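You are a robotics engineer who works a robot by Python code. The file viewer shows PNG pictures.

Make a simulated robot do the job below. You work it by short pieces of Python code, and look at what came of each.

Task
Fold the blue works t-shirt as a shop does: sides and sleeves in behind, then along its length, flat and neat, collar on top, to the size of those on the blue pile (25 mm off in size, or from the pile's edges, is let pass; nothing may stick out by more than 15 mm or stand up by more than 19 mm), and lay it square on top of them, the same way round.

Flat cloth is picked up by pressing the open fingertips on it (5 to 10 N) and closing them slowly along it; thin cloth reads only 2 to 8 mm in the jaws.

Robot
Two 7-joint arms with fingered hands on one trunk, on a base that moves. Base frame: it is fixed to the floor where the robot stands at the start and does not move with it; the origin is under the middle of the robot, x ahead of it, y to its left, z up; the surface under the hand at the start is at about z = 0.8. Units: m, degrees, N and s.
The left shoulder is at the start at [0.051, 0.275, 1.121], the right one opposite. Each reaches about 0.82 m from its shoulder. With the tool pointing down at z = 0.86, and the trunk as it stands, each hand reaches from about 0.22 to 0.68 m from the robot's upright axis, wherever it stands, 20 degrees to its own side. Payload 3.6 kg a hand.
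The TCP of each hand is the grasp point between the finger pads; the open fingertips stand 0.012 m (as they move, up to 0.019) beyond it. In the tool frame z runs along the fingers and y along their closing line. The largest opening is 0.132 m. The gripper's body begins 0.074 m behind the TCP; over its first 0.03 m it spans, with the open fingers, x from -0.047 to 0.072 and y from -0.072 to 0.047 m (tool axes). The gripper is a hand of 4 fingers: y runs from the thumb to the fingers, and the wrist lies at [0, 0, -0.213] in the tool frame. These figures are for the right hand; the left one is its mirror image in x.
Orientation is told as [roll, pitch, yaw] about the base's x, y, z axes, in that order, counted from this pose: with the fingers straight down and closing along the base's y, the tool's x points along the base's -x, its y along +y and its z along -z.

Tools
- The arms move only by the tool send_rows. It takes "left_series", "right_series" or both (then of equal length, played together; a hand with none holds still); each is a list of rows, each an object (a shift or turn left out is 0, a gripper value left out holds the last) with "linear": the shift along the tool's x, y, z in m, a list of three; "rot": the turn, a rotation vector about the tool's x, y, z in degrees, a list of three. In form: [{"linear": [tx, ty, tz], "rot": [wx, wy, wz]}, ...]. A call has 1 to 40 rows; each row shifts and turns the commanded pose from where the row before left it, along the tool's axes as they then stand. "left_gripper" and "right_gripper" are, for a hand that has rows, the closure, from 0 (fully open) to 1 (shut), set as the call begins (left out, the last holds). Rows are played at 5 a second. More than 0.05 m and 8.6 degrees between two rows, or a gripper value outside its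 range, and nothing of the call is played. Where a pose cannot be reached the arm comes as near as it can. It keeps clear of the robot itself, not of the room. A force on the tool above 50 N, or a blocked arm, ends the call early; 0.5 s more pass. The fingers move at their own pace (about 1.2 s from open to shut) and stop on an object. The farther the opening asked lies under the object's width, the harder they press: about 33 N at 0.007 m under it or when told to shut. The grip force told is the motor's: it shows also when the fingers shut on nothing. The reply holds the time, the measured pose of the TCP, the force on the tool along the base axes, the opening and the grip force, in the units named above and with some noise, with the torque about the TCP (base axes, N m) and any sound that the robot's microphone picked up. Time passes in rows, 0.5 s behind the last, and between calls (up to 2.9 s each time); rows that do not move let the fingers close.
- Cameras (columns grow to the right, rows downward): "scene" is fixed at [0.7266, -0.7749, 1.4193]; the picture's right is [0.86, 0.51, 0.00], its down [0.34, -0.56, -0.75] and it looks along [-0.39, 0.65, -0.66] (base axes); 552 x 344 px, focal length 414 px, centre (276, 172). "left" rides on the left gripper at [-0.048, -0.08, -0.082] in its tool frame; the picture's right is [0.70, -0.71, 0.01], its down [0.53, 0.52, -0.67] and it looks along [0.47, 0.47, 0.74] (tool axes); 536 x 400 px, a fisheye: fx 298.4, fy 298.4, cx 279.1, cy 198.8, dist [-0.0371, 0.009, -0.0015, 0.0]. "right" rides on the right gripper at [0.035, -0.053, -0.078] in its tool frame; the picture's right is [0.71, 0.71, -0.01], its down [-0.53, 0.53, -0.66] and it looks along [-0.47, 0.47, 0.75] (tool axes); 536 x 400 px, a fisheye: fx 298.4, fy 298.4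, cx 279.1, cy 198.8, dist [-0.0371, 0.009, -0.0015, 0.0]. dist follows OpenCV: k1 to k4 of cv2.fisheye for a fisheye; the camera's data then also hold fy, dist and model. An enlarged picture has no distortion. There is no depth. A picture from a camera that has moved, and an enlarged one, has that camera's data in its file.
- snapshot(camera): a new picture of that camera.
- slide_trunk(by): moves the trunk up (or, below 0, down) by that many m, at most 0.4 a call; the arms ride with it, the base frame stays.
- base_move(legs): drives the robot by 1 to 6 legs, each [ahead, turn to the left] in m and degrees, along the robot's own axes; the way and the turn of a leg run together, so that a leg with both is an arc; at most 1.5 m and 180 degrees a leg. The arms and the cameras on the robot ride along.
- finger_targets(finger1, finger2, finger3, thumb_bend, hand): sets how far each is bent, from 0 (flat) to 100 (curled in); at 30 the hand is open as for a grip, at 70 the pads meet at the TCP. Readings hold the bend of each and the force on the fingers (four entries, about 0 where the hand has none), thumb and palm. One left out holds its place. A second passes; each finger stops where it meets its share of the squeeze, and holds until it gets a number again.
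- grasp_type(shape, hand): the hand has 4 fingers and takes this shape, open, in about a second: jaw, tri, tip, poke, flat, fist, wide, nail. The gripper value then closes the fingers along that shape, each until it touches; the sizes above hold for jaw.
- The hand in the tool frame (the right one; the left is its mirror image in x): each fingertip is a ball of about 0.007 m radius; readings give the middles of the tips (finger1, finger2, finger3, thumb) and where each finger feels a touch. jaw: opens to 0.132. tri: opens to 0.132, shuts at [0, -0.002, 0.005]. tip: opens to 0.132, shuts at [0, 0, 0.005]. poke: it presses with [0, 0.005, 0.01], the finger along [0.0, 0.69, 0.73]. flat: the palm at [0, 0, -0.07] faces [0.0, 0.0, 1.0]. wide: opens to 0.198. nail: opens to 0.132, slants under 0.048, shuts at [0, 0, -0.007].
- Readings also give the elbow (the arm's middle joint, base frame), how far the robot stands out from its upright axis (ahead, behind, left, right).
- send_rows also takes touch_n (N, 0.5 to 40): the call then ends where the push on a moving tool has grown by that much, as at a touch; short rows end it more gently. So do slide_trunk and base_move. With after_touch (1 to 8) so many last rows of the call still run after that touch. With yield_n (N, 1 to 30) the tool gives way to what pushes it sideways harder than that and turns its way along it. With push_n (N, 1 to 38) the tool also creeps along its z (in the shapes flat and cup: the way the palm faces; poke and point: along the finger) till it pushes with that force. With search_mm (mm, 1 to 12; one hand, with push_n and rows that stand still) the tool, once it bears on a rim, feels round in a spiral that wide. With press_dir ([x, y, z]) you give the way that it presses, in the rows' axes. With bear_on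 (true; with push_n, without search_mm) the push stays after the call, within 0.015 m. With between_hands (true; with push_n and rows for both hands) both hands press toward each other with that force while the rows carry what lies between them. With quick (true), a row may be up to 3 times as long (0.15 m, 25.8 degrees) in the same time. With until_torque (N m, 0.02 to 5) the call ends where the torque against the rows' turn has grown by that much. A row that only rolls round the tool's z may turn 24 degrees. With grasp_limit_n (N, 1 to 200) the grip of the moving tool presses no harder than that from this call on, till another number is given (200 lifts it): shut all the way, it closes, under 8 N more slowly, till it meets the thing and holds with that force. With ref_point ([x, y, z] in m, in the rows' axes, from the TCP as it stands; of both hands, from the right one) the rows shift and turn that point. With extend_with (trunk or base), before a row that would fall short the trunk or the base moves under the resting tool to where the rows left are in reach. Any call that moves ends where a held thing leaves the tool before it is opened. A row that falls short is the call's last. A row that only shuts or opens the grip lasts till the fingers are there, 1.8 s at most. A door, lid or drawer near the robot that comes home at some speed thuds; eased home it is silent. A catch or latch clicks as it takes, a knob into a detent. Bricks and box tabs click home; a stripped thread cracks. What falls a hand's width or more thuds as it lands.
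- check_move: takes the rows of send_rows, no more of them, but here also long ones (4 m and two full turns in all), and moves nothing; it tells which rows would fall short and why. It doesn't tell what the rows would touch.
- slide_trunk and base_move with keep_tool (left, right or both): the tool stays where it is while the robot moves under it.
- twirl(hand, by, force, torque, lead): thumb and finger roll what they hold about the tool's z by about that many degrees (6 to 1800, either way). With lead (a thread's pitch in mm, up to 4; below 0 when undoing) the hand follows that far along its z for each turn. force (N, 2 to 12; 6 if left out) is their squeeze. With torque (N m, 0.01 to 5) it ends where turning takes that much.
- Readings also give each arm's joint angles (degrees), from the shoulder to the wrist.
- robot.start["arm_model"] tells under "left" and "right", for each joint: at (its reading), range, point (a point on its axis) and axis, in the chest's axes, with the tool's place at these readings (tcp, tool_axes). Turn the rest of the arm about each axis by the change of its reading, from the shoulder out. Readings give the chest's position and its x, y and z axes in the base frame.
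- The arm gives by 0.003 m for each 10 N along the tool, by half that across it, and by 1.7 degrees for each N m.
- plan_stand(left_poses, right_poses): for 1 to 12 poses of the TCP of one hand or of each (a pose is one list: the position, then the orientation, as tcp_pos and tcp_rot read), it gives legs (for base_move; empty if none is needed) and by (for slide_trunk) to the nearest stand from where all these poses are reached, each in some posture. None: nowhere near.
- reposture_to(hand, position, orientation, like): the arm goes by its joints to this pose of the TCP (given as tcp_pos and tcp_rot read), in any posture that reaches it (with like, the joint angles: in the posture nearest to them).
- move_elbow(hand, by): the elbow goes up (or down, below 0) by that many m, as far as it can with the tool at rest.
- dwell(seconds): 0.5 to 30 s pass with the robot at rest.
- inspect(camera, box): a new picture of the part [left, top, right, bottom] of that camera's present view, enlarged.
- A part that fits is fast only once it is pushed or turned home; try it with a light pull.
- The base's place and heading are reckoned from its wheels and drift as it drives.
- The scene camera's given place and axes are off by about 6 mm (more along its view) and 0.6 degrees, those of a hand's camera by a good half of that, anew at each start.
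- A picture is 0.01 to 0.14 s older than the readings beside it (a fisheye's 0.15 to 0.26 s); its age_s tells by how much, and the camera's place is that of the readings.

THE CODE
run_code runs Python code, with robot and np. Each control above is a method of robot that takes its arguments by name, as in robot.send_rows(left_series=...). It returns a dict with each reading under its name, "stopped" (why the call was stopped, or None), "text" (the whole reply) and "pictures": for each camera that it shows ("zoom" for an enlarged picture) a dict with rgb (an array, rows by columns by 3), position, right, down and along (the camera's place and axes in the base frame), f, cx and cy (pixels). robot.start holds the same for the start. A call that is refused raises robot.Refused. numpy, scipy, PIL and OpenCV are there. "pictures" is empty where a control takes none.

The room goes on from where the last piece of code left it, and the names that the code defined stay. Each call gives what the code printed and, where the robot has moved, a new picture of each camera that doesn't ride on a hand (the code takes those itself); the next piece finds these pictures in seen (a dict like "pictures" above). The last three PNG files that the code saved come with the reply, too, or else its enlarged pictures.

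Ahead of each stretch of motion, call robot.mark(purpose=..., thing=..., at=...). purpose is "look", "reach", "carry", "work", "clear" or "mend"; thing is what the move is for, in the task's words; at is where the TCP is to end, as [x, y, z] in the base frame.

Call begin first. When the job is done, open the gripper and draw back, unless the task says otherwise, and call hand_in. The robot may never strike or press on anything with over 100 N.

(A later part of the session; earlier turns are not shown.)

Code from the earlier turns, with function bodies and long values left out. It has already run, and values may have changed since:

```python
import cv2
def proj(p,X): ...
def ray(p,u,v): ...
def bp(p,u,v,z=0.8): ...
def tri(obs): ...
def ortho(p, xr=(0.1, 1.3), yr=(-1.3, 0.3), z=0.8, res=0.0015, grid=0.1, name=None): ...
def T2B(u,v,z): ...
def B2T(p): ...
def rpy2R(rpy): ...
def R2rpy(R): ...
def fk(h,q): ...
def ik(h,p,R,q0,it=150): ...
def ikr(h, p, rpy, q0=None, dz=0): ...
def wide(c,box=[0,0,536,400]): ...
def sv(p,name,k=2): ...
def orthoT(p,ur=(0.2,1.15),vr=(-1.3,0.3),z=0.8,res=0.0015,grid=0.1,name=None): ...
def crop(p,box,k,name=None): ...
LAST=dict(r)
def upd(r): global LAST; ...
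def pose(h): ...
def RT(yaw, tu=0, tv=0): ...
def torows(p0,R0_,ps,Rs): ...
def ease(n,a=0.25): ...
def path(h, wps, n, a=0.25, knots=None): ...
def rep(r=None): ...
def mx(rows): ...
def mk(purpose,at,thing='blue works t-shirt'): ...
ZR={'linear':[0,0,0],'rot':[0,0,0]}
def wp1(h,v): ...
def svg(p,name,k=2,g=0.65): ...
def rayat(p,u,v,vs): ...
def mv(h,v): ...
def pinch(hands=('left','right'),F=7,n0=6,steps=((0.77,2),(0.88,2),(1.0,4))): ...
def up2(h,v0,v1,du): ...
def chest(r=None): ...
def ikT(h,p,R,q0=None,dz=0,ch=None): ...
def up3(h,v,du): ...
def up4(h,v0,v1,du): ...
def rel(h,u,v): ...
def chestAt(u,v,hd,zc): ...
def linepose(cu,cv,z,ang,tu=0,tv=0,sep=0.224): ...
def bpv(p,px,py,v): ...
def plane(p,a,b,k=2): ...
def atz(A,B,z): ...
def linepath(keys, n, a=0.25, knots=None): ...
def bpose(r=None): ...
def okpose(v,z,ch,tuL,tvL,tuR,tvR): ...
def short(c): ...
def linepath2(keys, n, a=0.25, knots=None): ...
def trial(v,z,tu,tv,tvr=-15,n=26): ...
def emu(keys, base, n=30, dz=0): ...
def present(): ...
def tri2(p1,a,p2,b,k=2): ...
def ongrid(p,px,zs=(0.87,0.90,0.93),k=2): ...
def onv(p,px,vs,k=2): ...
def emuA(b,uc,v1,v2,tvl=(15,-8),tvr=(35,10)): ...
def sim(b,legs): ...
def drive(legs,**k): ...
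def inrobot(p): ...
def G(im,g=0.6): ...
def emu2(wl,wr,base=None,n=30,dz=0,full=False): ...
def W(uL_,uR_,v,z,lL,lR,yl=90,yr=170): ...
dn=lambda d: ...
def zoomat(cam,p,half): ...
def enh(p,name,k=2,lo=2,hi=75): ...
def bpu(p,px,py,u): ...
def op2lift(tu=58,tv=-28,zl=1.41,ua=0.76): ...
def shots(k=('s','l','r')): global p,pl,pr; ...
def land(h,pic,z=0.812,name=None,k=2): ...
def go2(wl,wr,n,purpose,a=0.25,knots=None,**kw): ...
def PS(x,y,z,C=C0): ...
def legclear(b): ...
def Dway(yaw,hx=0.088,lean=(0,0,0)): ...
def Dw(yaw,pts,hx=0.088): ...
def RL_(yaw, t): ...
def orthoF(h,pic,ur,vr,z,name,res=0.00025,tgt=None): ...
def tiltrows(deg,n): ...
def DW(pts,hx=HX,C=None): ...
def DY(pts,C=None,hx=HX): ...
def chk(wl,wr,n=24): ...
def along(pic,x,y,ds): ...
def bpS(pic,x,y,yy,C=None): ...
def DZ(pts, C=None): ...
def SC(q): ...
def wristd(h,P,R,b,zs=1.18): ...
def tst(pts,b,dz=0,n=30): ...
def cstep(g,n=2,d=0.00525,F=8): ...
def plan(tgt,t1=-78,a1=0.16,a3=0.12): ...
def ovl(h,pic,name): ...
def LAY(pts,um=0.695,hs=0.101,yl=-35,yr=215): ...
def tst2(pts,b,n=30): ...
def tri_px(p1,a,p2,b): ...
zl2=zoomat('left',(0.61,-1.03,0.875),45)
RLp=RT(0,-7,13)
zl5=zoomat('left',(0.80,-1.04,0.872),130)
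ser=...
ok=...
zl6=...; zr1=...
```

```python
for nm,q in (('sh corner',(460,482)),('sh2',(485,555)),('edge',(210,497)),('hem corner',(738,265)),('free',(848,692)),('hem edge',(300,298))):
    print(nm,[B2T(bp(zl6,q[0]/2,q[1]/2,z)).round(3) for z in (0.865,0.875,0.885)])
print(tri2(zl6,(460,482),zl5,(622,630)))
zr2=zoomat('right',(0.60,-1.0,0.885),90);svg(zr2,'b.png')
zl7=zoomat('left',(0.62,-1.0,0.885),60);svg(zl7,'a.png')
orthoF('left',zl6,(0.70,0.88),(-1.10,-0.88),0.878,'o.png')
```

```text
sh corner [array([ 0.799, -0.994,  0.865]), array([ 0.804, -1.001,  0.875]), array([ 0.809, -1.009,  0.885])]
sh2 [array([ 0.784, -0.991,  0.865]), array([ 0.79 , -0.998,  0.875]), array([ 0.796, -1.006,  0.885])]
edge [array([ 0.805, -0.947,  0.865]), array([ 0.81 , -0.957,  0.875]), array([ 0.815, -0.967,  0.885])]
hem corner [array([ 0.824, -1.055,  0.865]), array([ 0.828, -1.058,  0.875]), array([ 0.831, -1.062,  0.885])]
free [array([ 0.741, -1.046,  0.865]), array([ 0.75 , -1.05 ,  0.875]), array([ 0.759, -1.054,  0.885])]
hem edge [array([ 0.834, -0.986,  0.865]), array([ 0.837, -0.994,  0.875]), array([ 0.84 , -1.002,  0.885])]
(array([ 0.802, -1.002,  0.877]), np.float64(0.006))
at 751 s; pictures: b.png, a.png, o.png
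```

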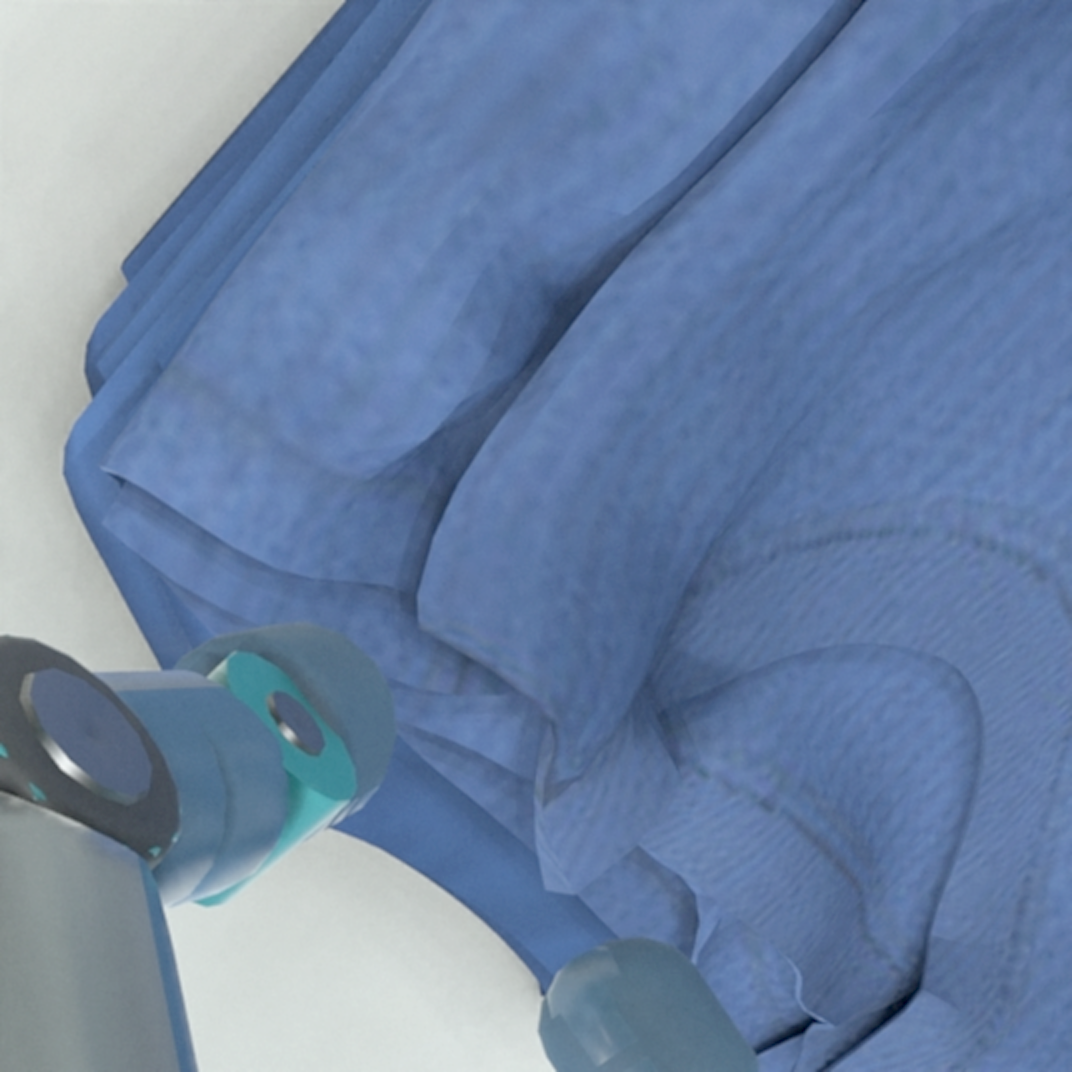

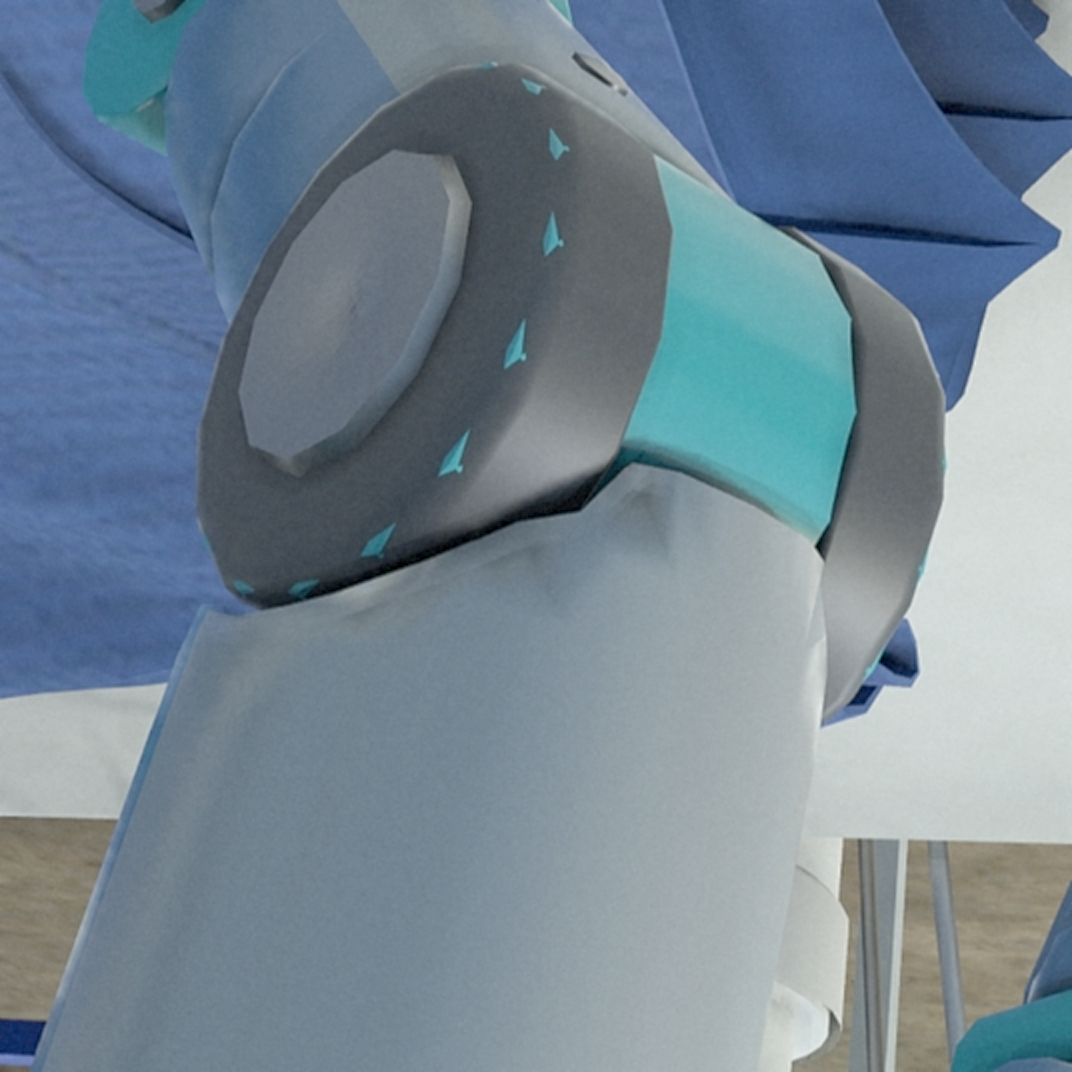

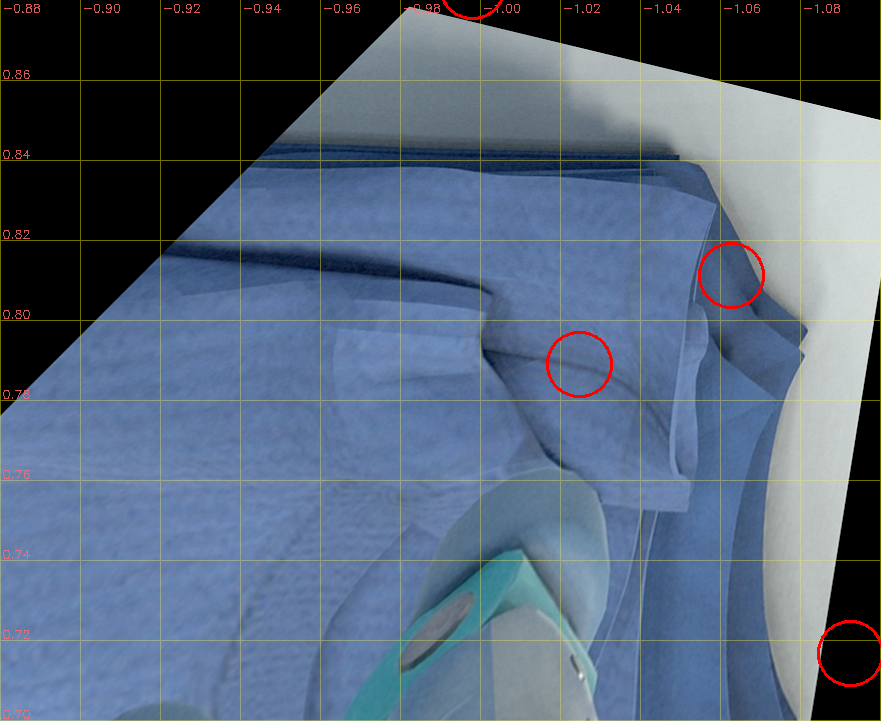

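```python
RLs=RT(90,-5,8);RRs=RT(270,12,12)
print(emu2([((0.803,-0.985,0.925),RT(60,-3,8)),((0.803,-0.985,0.885),RLs),((0.82,-1.025,0.90),RT(90,0,6)),((0.825,-1.035,0.885),RT(90,0,4))],[((0.585,-0.99,0.925),RRs),((0.59,-0.99,0.89),RRs),((0.565,-1.025,0.905),RRs),((0.555,-1.035,0.89),RRs)],n=24))
ok=go2([((0.803,-0.985,0.925),RLs)],[((0.588,-0.992,0.932),RRs)],11,'mend')
if ok:
    zl7=zoomat('left',(0.80,-0.99,0.88),110);svg(zl7,'a.png')
    zr3=zoomat('right',(0.59,-0.995,0.885),100);svg(zr3,'b.png')
```

```text
OK
11 [(0.008, 7.2), (0.007, 0.1)] OK
t 753.9 stopped None
left [ 0.8031 -0.9845  0.9243] rot [4.7, -7.6, 82.3] F [ 0.2  0.6 -0.2] open 0.0296 grip 0.1 q [ 86.  48. -90.  57. -76.  87.  66.]
right [ 0.5883 -0.9916  0.9321] rot [12.8, 11.7, -94.8] F [ 0.1 -0.1  0.1] open 0.0308 grip 0.0 q [  92.    0.  -74.   65.  -93.   70. -141.]
at 754 s; pictures: scene, a.png, b.png
```

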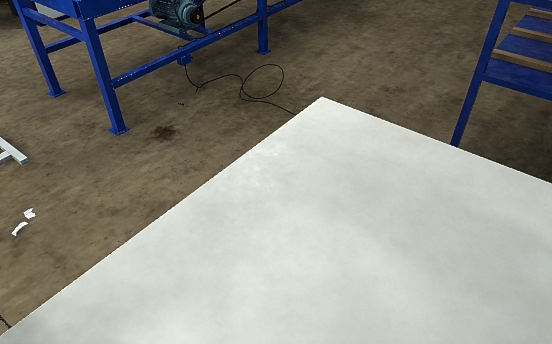

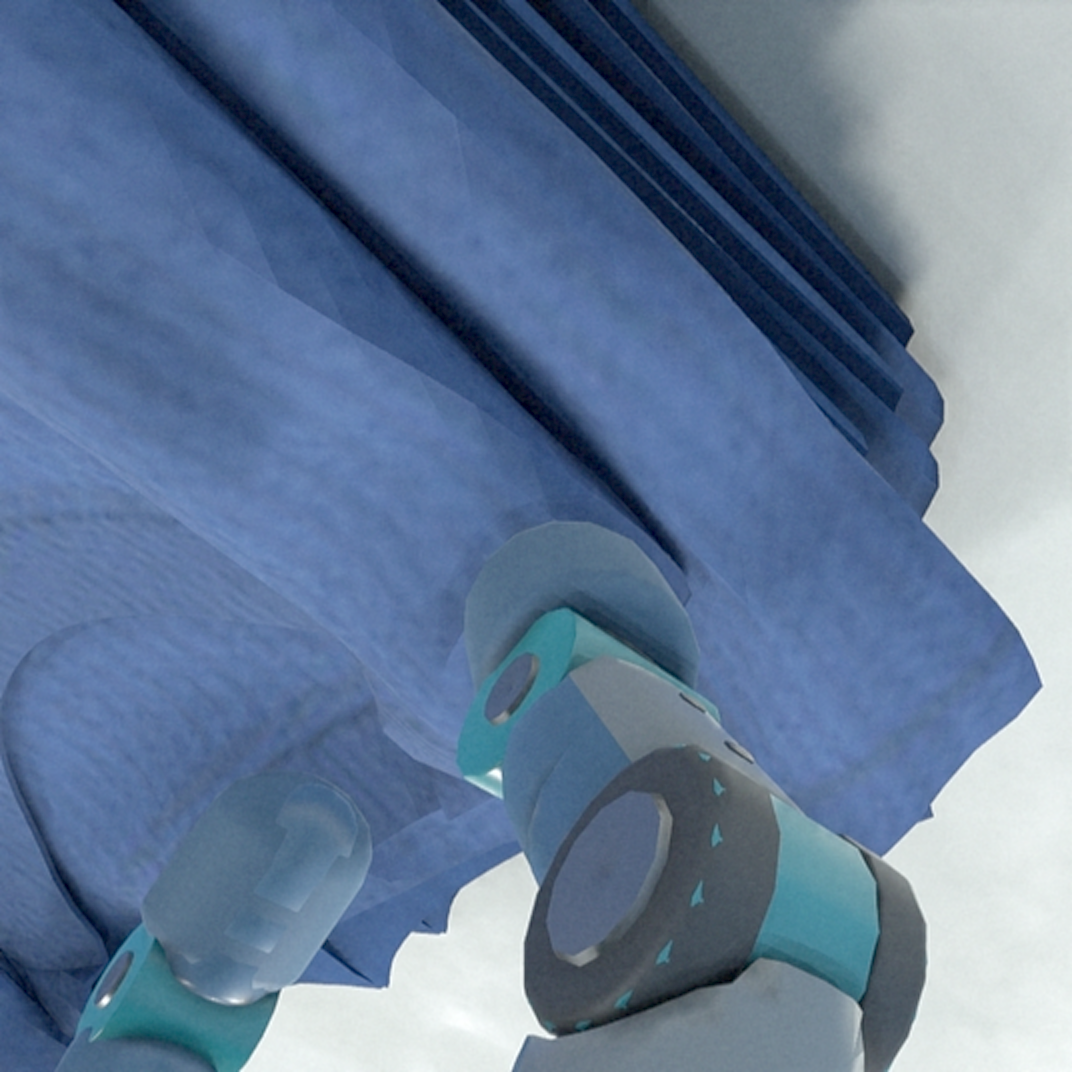

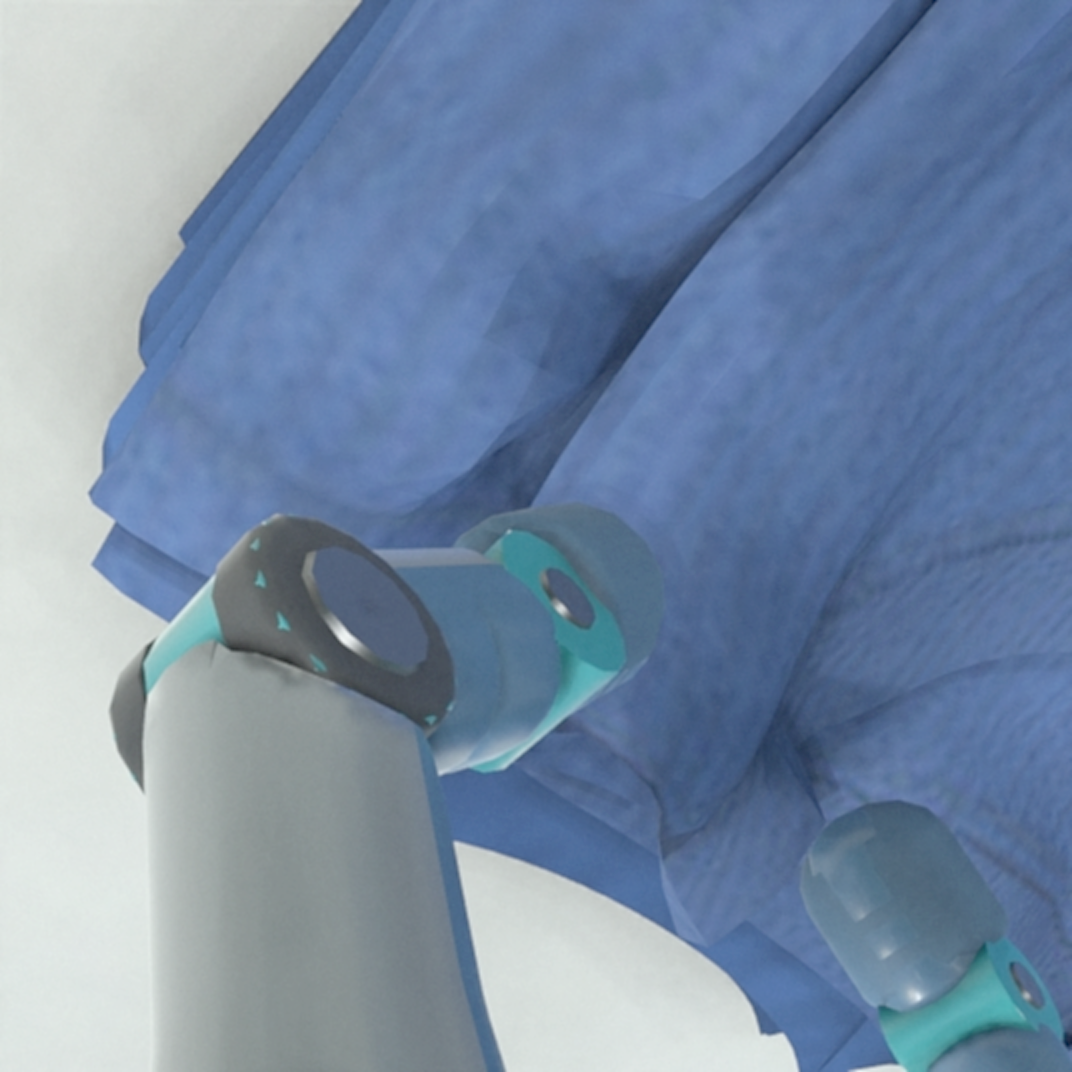

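```python
print('corner',tri2(zl6,(460,482),zl7,(690,585)),'hem corner',tri2(zl6,(738,265),zl7,(1040,685)))
print('facet',tri2(zl6,(210,508),zl7,(275,285)),'facet2',tri2(zl6,(283,522),zl7,(385,345)),'pile corner',tri2(zl6,(636,186),zl7,(913,332)))
for q in ((560,450),(450,340),(330,215),(130,10)):
    print('L edge',[B2T(bp(zl7,q[0]/2,q[1]/2,z)).round(3) for z in (0.87,0.878,0.886)])
for q in ((430,478),(300,483),(150,495),(20,508)):
    print('L6 edge',[B2T(bp(zl6,q[0]/2,q[1]/2,z)).round(3) for z in (0.87,0.878,0.886)])
print('R corner',tri2(zl2,(420/1.5,632/1.5),zr2,(420/2,625/2),k=1),'hemc',tri2(zl2,(735/1.5,665/1.5),zr2,(103/2,468/2),k=1),tri2(zr2,(103,468),zr3,(92,497)))
for q in ((540,500),(640,340),(750,205),(930,5)):
    print('R edge',[B2T(bp(zr3,q[0]/2,q[1]/2,z)).round(3) for z in (0.88,0.888,0.896)])
# dense heights from the two left views
def sweep(pa,pb,ur,vr,zs,res=0.0005,win=31):
    best=None
    for z in zs:
        A=cv2.cvtColor(orthoT(pa,ur=ur,vr=vr,z=z,res=res,grid=0),cv2.COLOR_RGB2GRAY).astype(np.float32);Bb=cv2.cvtColor(orthoT(pb,ur=ur,vr=vr,z=z,res=res,grid=0),cv2.COLOR_RGB2GRAY).astype(np.float32)
        A=cv2.GaussianBlur(A,(0,0),1.0)-cv2.GaussianBlur(A,(0,0),5);Bb=cv2.GaussianBlur(Bb,(0,0),1.0)-cv2.GaussianBlur(Bb,(0,0),5)
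        A=np.clip(A,-2,2);Bb=np.clip(Bb,-2,2)
        f=lambda x:cv2.blur(x,(win,win));c=f(A*Bb)/np.sqrt(f(A*A)*f(Bb*Bb)+1e-6)
        if best is None: best=c;zz=np.full(c.shape,z)
        else: m=c>best;best=np.where(m,c,best);zz=np.where(m,z,zz)
    return zz,best
zz,bs=sweep(zl6,zl7,(0.76,0.84),(-1.04,-0.94),np.arange(0.855,0.905,0.001))
np.set_printoptions(linewidth=200)
print(np.arange(-0.945,-1.04,-0.01).round(3))
for r in range(10,160,20): print(round(0.84-r*0.0005,3),[f'{zz[r,c]*1000:.0f}/{bs[r,c]*10:.0f}' for c in range(10,200,20)])
```

```text
corner (array([ 0.804, -1.003,  0.878]), np.float64(0.002)) hem corner (array([ 0.822, -1.054,  0.864]), np.float64(0.003))
facet (array([ 0.799, -0.944,  0.87 ]), np.float64(0.013)) facet2 (array([ 0.796, -0.957,  0.867]), np.float64(0.006)) pile corner (array([ 0.82 , -1.019,  0.805]), np.float64(0.003))
L edge [array([ 0.8 , -0.98,  0.87]), array([ 0.806, -0.978,  0.878]), array([ 0.813, -0.977,  0.886])]
L edge [array([ 0.802, -0.961,  0.87 ]), array([ 0.808, -0.961,  0.878]), array([ 0.814, -0.96 ,  0.886])]
L edge [array([ 0.804, -0.942,  0.87 ]), array([ 0.81 , -0.943,  0.878]), array([ 0.817, -0.943,  0.886])]
L edge [array([ 0.808, -0.914,  0.87 ]), array([ 0.814, -0.917,  0.878]), array([ 0.82 , -0.92 ,  0.886])]
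L6 edge [array([ 0.803, -0.993,  0.87 ]), array([ 0.807, -0.999,  0.878]), array([ 0.811, -1.005,  0.886])]
L6 edge [array([ 0.807, -0.97 ,  0.87 ]), array([ 0.811, -0.977,  0.878]), array([ 0.814, -0.984,  0.886])]
L6 edge [array([ 0.81 , -0.941,  0.87 ]), array([ 0.814, -0.95 ,  0.878]), array([ 0.817, -0.959,  0.886])]
L6 edge [array([ 0.812, -0.914,  0.87 ]), array([ 0.816, -0.924,  0.878]), array([ 0.819, -0.935,  0.886])]
R corner (array([ 0.587, -1.008,  0.888]), np.float64(0.006)) hemc (array([ 0.542, -1.023,  0.875]), np.float64(0.005)) (array([ 0.546, -1.021,  0.869]), np.float64(0.0))
R edge [array([ 0.583, -0.987,  0.88 ]), array([ 0.578, -0.986,  0.888]), array([ 0.574, -0.985,  0.896])]
R edge [array([ 0.578, -0.967,  0.88 ]), array([ 0.574, -0.967,  0.888]), array([ 0.57 , -0.966,  0.896])]
R edge [array([ 0.578, -0.949,  0.88 ]), array([ 0.573, -0.95 ,  0.888]), array([ 0.569, -0.951,  0.896])]
R edge [array([ 0.578, -0.924,  0.88 ]), array([ 0.574, -0.926,  0.888]), array([ 0.569, -0.929,  0.896])]
[-0.945 -0.955 -0.965 -0.975 -0.985 -0.995 -1.005 -1.015 -1.025 -1.035]
0.835 ['865/5', '875/6', '885/7', '884/7', '905/6', '889/5', '893/6', '893/5', '902/3', '888/2']
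0.825 ['886/5', '892/9', '892/9', '896/7', '903/6', '886/4', '905/1', '897/2', '857/1', '855/3']
0.815 ['894/5', '896/7', '895/7', '894/5', '903/5', '903/3', '896/1', '904/2', '895/1', '855/1']
0.805 ['900/4', '897/5', '898/4', '901/2', '855/2', '901/3', '895/4', '904/2', '889/1', '881/0']
0.795 ['888/5', '885/5', '868/5', '870/6', '870/5', '871/2', '866/3', '878/4', '904/4', '904/7']
0.785 ['888/4', '885/3', '859/4', '860/3', '869/2', '875/2', '862/3', '879/4', '876/5', '904/4']
0.775 ['889/5', '888/5', '856/4', '855/3', '879/1', '869/2', '855/2', '867/3', '868/3', '902/1']
0.765 ['875/5', '856/5', '856/4', '889/2', '867/2', '894/1', '898/2', '867/5', '865/5', '895/4']
at 754 s; pictures: none, as the robot has not moved
```

```python
robot.mark(purpose='mend',thing='blue works t-shirt',at=list(T2B(0.803,-0.985,0.886)))
upd(robot.send_rows(left_series=path('left',[((0.803,-0.986,0.886),RLs)],6),right_series=path('right',[((0.589,-0.991,0.892),RRs)],6)));rep()
zl8=zoomat('left',(0.803,-0.985,0.882),110);svg(zl8,'a.png')
zr4=zoomat('right',(0.59,-0.992,0.887),100);svg(zr4,'b.png')
```

```text
t 755.5 stopped None
left [ 0.8031 -0.9863  0.8855] rot [5.1, -8.0, 82.1] F [0.6 0.2 0. ] open 0.0296 grip 0.0 q [ 83.  45. -90.  54. -76.  84.  64.]
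right [ 0.5881 -0.9911  0.8918] rot [12.2, 11.5, -94.4] F [ 0.1 -0.1  0.4] open 0.0308 grip 0.2 q [  88.   -2.  -77.   62.  -95.   68. -143.]
at 756 s; pictures: scene, a.png, b.png
```

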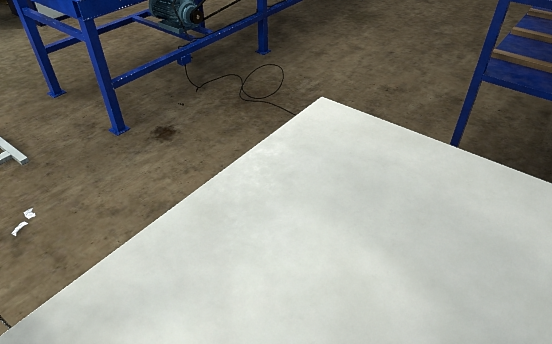

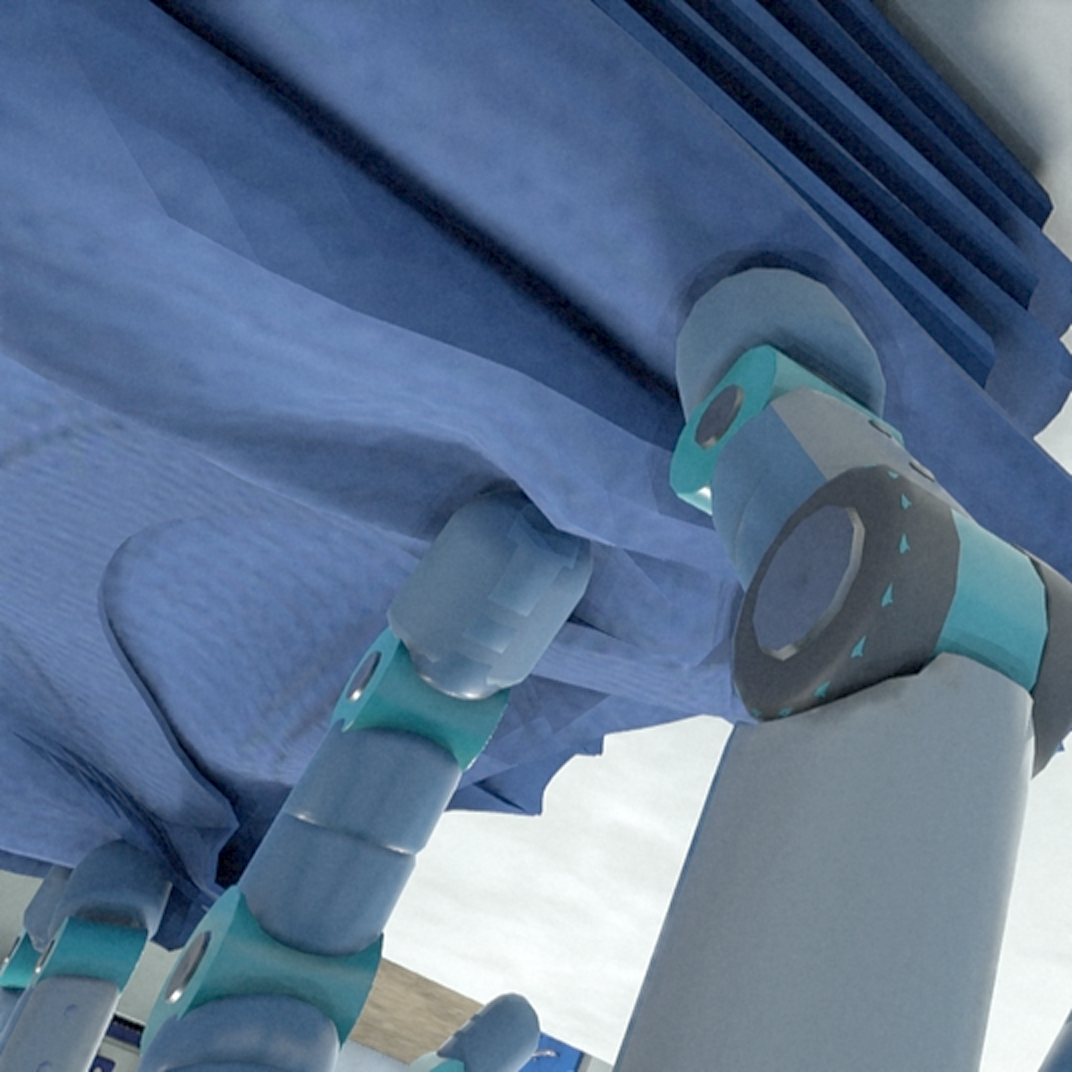

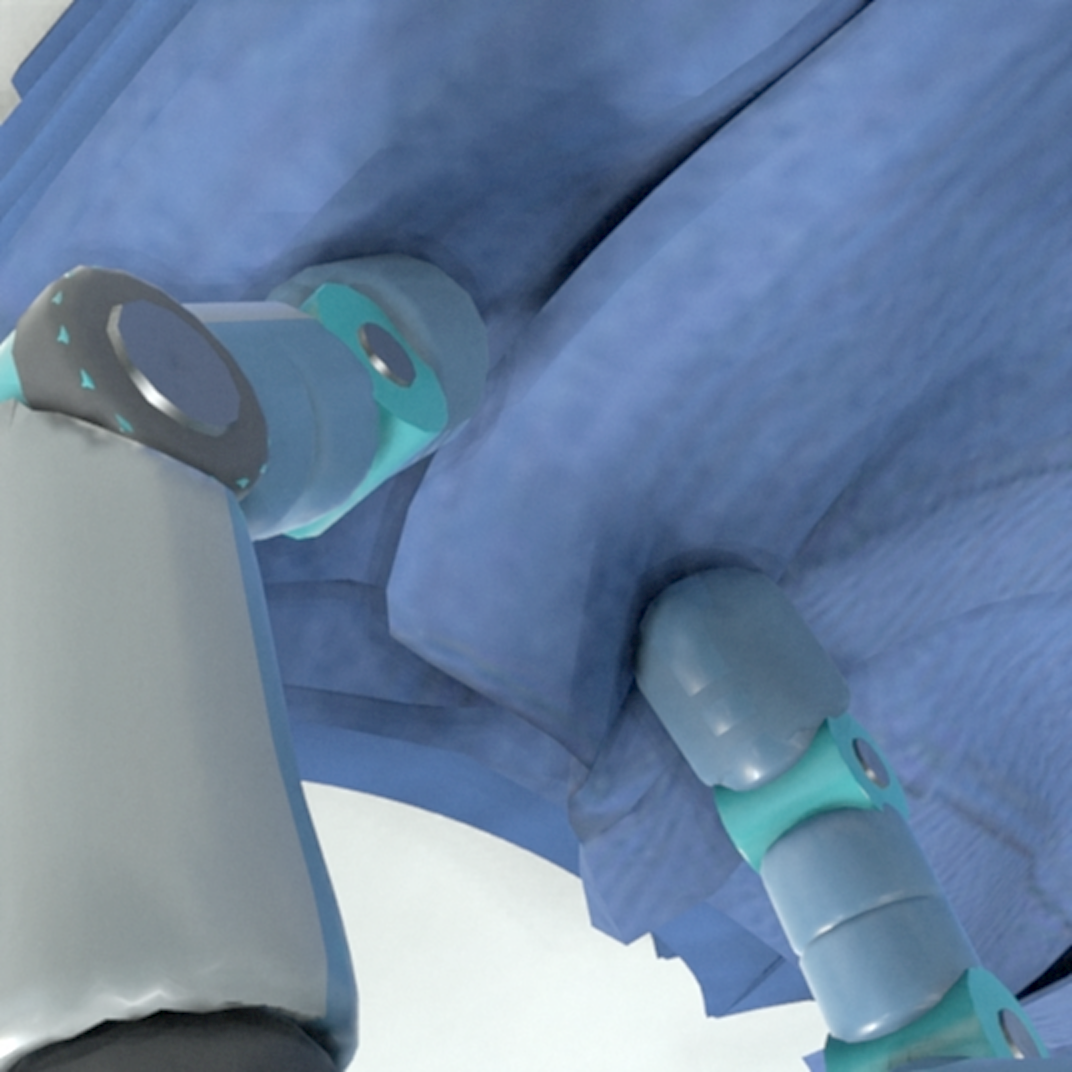

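```python
up=[{'linear':[0,0,-0.001],'rot':[0,0,0]}]*2
upd(robot.send_rows(left_series=up,right_series=up,left_gripper=0.88,right_gripper=0.88))
upd(robot.send_rows(left_series=[ZR]*4,right_series=[ZR]*4,left_gripper=1.0,right_gripper=1.0));rep()
zl8=zoomat('left',(0.803,-0.985,0.882),130);svg(zl8,'a.png')
zr4=zoomat('right',(0.59,-0.992,0.887),120);svg(zr4,'b.png')
```

```text
t 758.0 stopped None
left [ 0.8032 -0.9866  0.8879] rot [5.1, -8.0, 82.2] F [ 0.2  0.6 -0.2] open 0.0152 grip 32.4 q [ 83.  45. -90.  54. -76.  84.  64.]
right [ 0.5881 -0.9917  0.8935] rot [12.2, 11.5, -94.5] F [0.1 0.  0.3] open 0.0137 grip 33.0 q [  88.   -2.  -76.   62.  -95.   68. -143.]
at 758 s; pictures: scene, a.png, b.png
```

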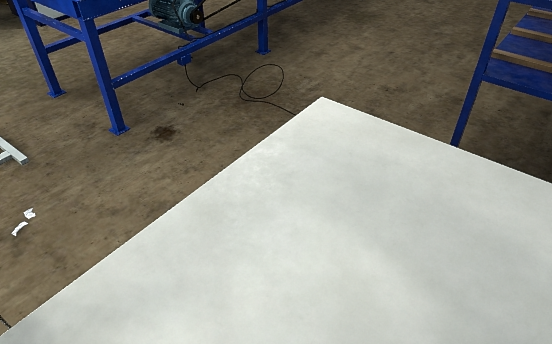

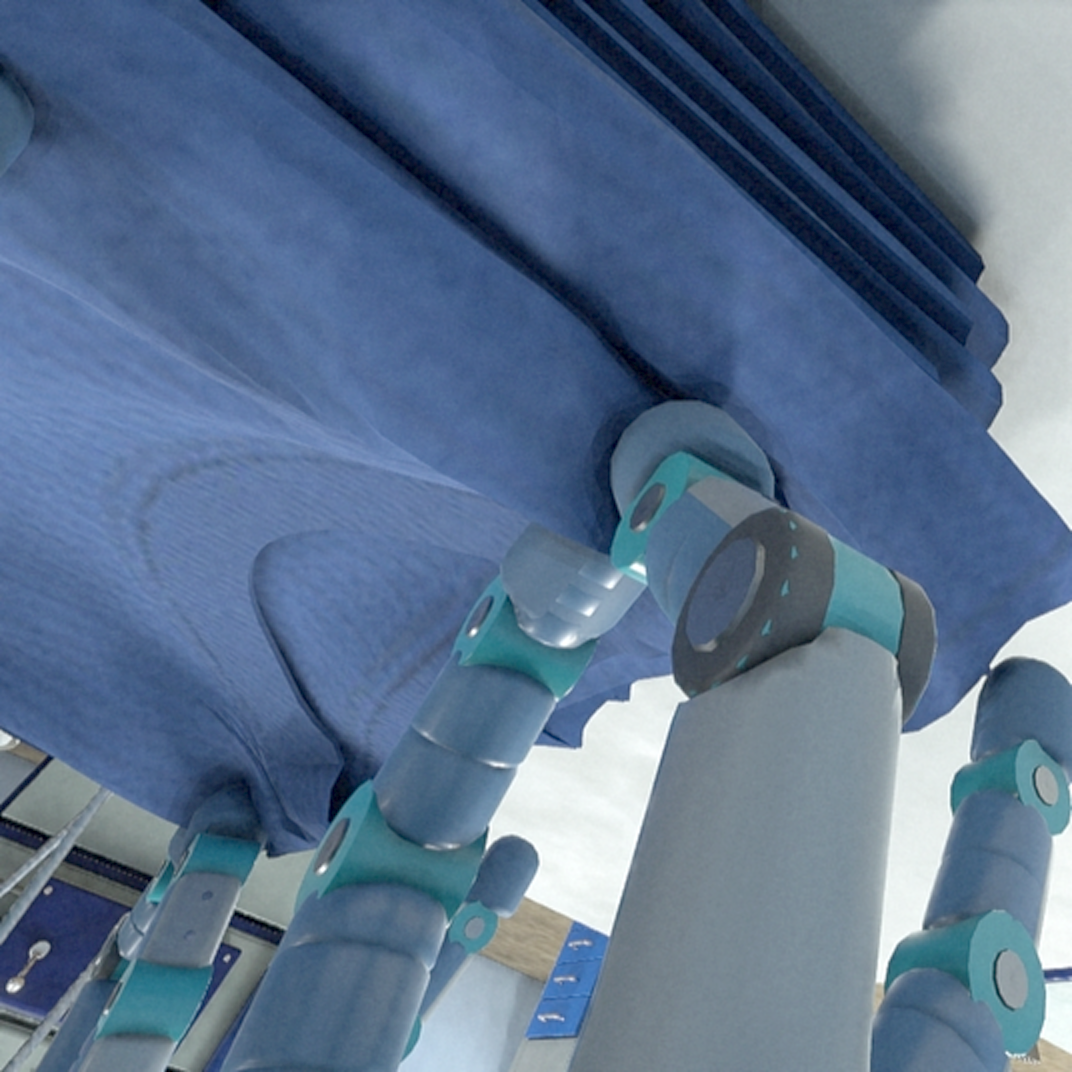

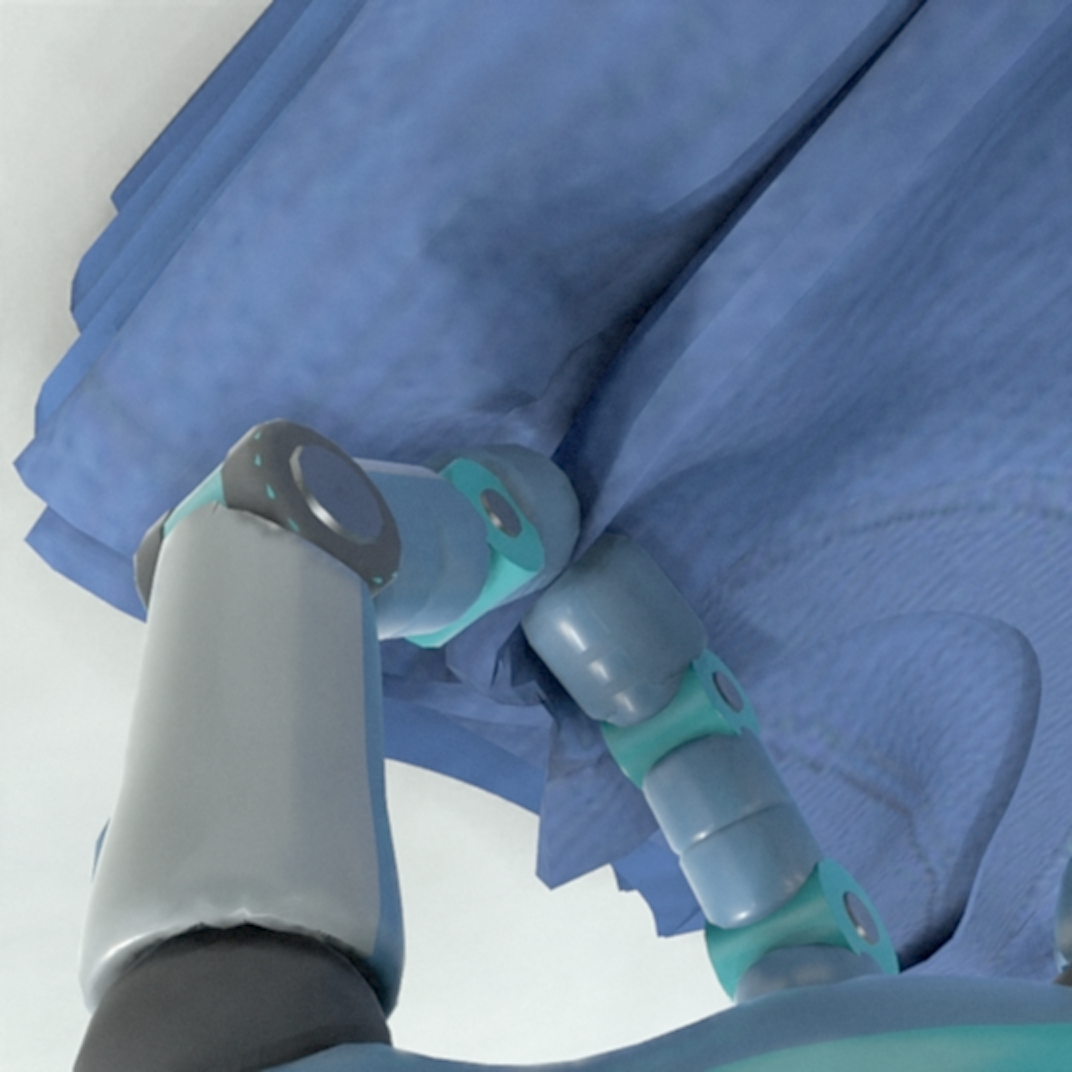

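```python
robot.mark(purpose='mend',thing='blue works t-shirt',at=list(T2B(0.805,-0.99,0.908)))
upd(robot.send_rows(left_series=path('left',[((0.805,-0.990,0.908),RT(90,-3,8))],5),right_series=path('right',[((0.584,-0.994,0.913),RT(270,9,10))],5)));rep()
zl8=zoomat('left',(0.803,-0.985,0.885),130);svg(zl8,'a.png')
zr4=zoomat('right',(0.59,-0.992,0.89),120);svg(zr4,'b.png')
```

```text
t 759.3 stopped None
left [ 0.805  -0.9897  0.9081] rot [3.5, -7.9, 82.1] F [ 0.   0.6 -0.5] open 0.0152 grip 32.6 q [ 85.  47. -90.  56. -77.  85.  66.]
right [ 0.5844 -0.9933  0.9129] rot [9.0, 9.9, -95.5] F [0.4 0.1 0. ] open 0.0137 grip 32.9 q [  91.   -3.  -75.   60.  -92.   73. -143.]
at 760 s; pictures: scene, a.png, b.png
```

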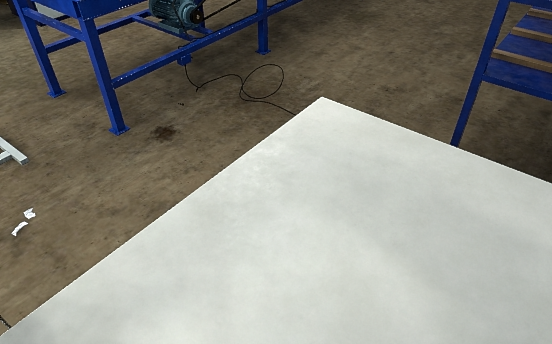

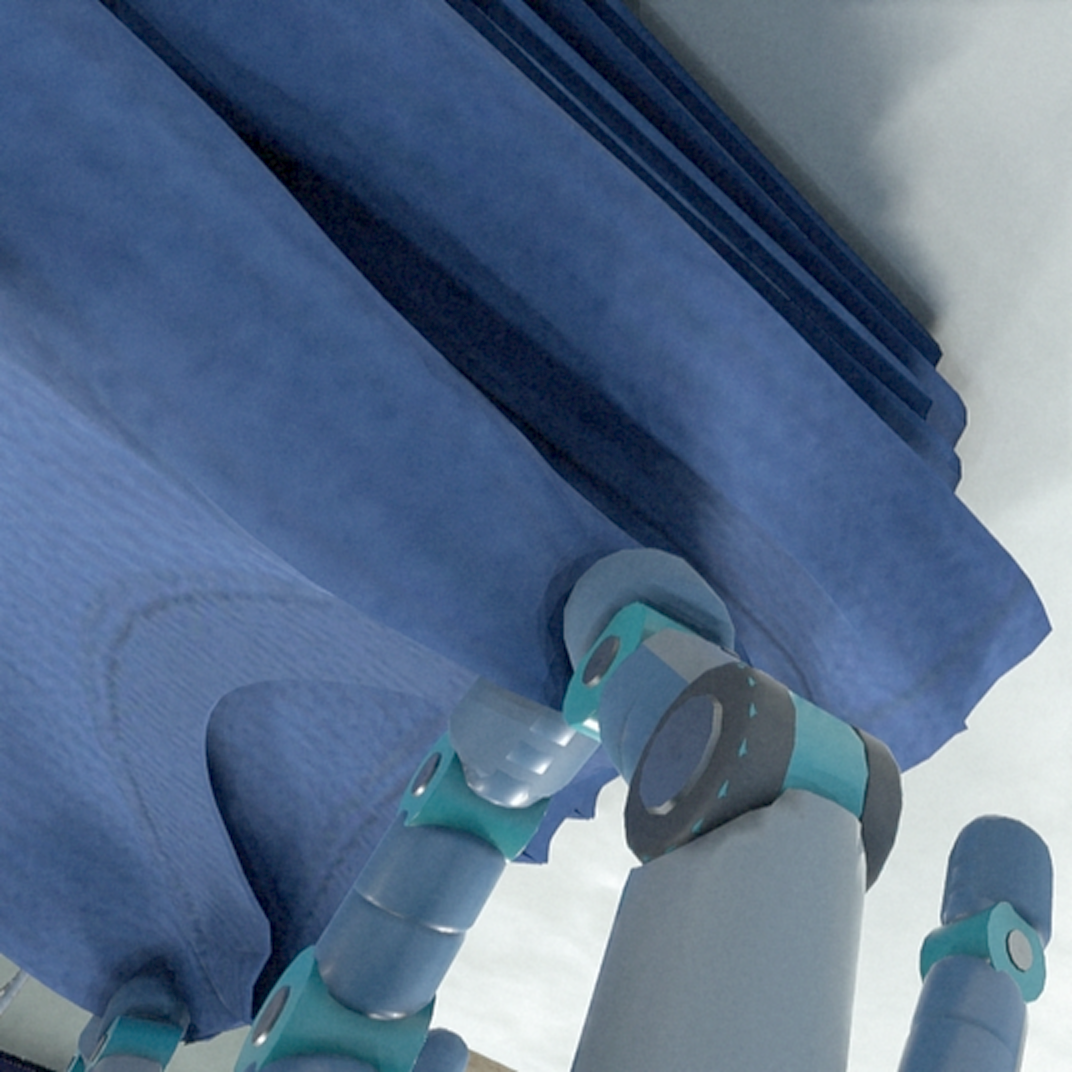

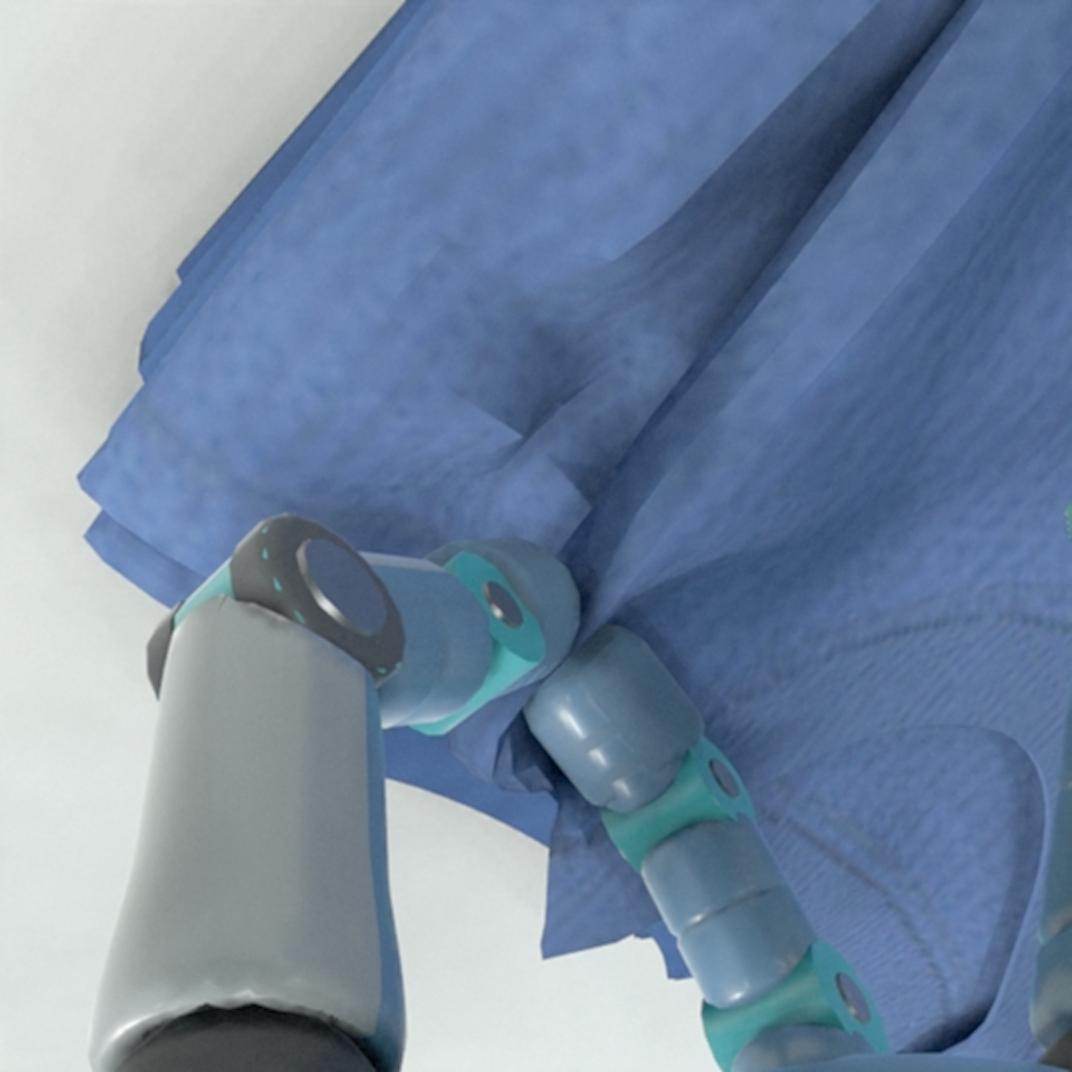

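```python
zr5=zoomat('right',(0.578,-0.98,0.895),50);svg(zr5,'b.png',g=0.8)
zl9=zoomat('left',(0.585,-1.0,0.895),45);svg(zl9,'a.png')
print('hem corner now',[B2T(bp(zr4,78/2,478/2,z)).round(3) for z in (0.869,0.875,0.88)])
```

```text
hem corner now [array([ 0.543, -1.02 ,  0.869]), array([ 0.541, -1.018,  0.875]), array([ 0.54 , -1.016,  0.88 ])]
at 760 s; pictures: b.png, a.png
```

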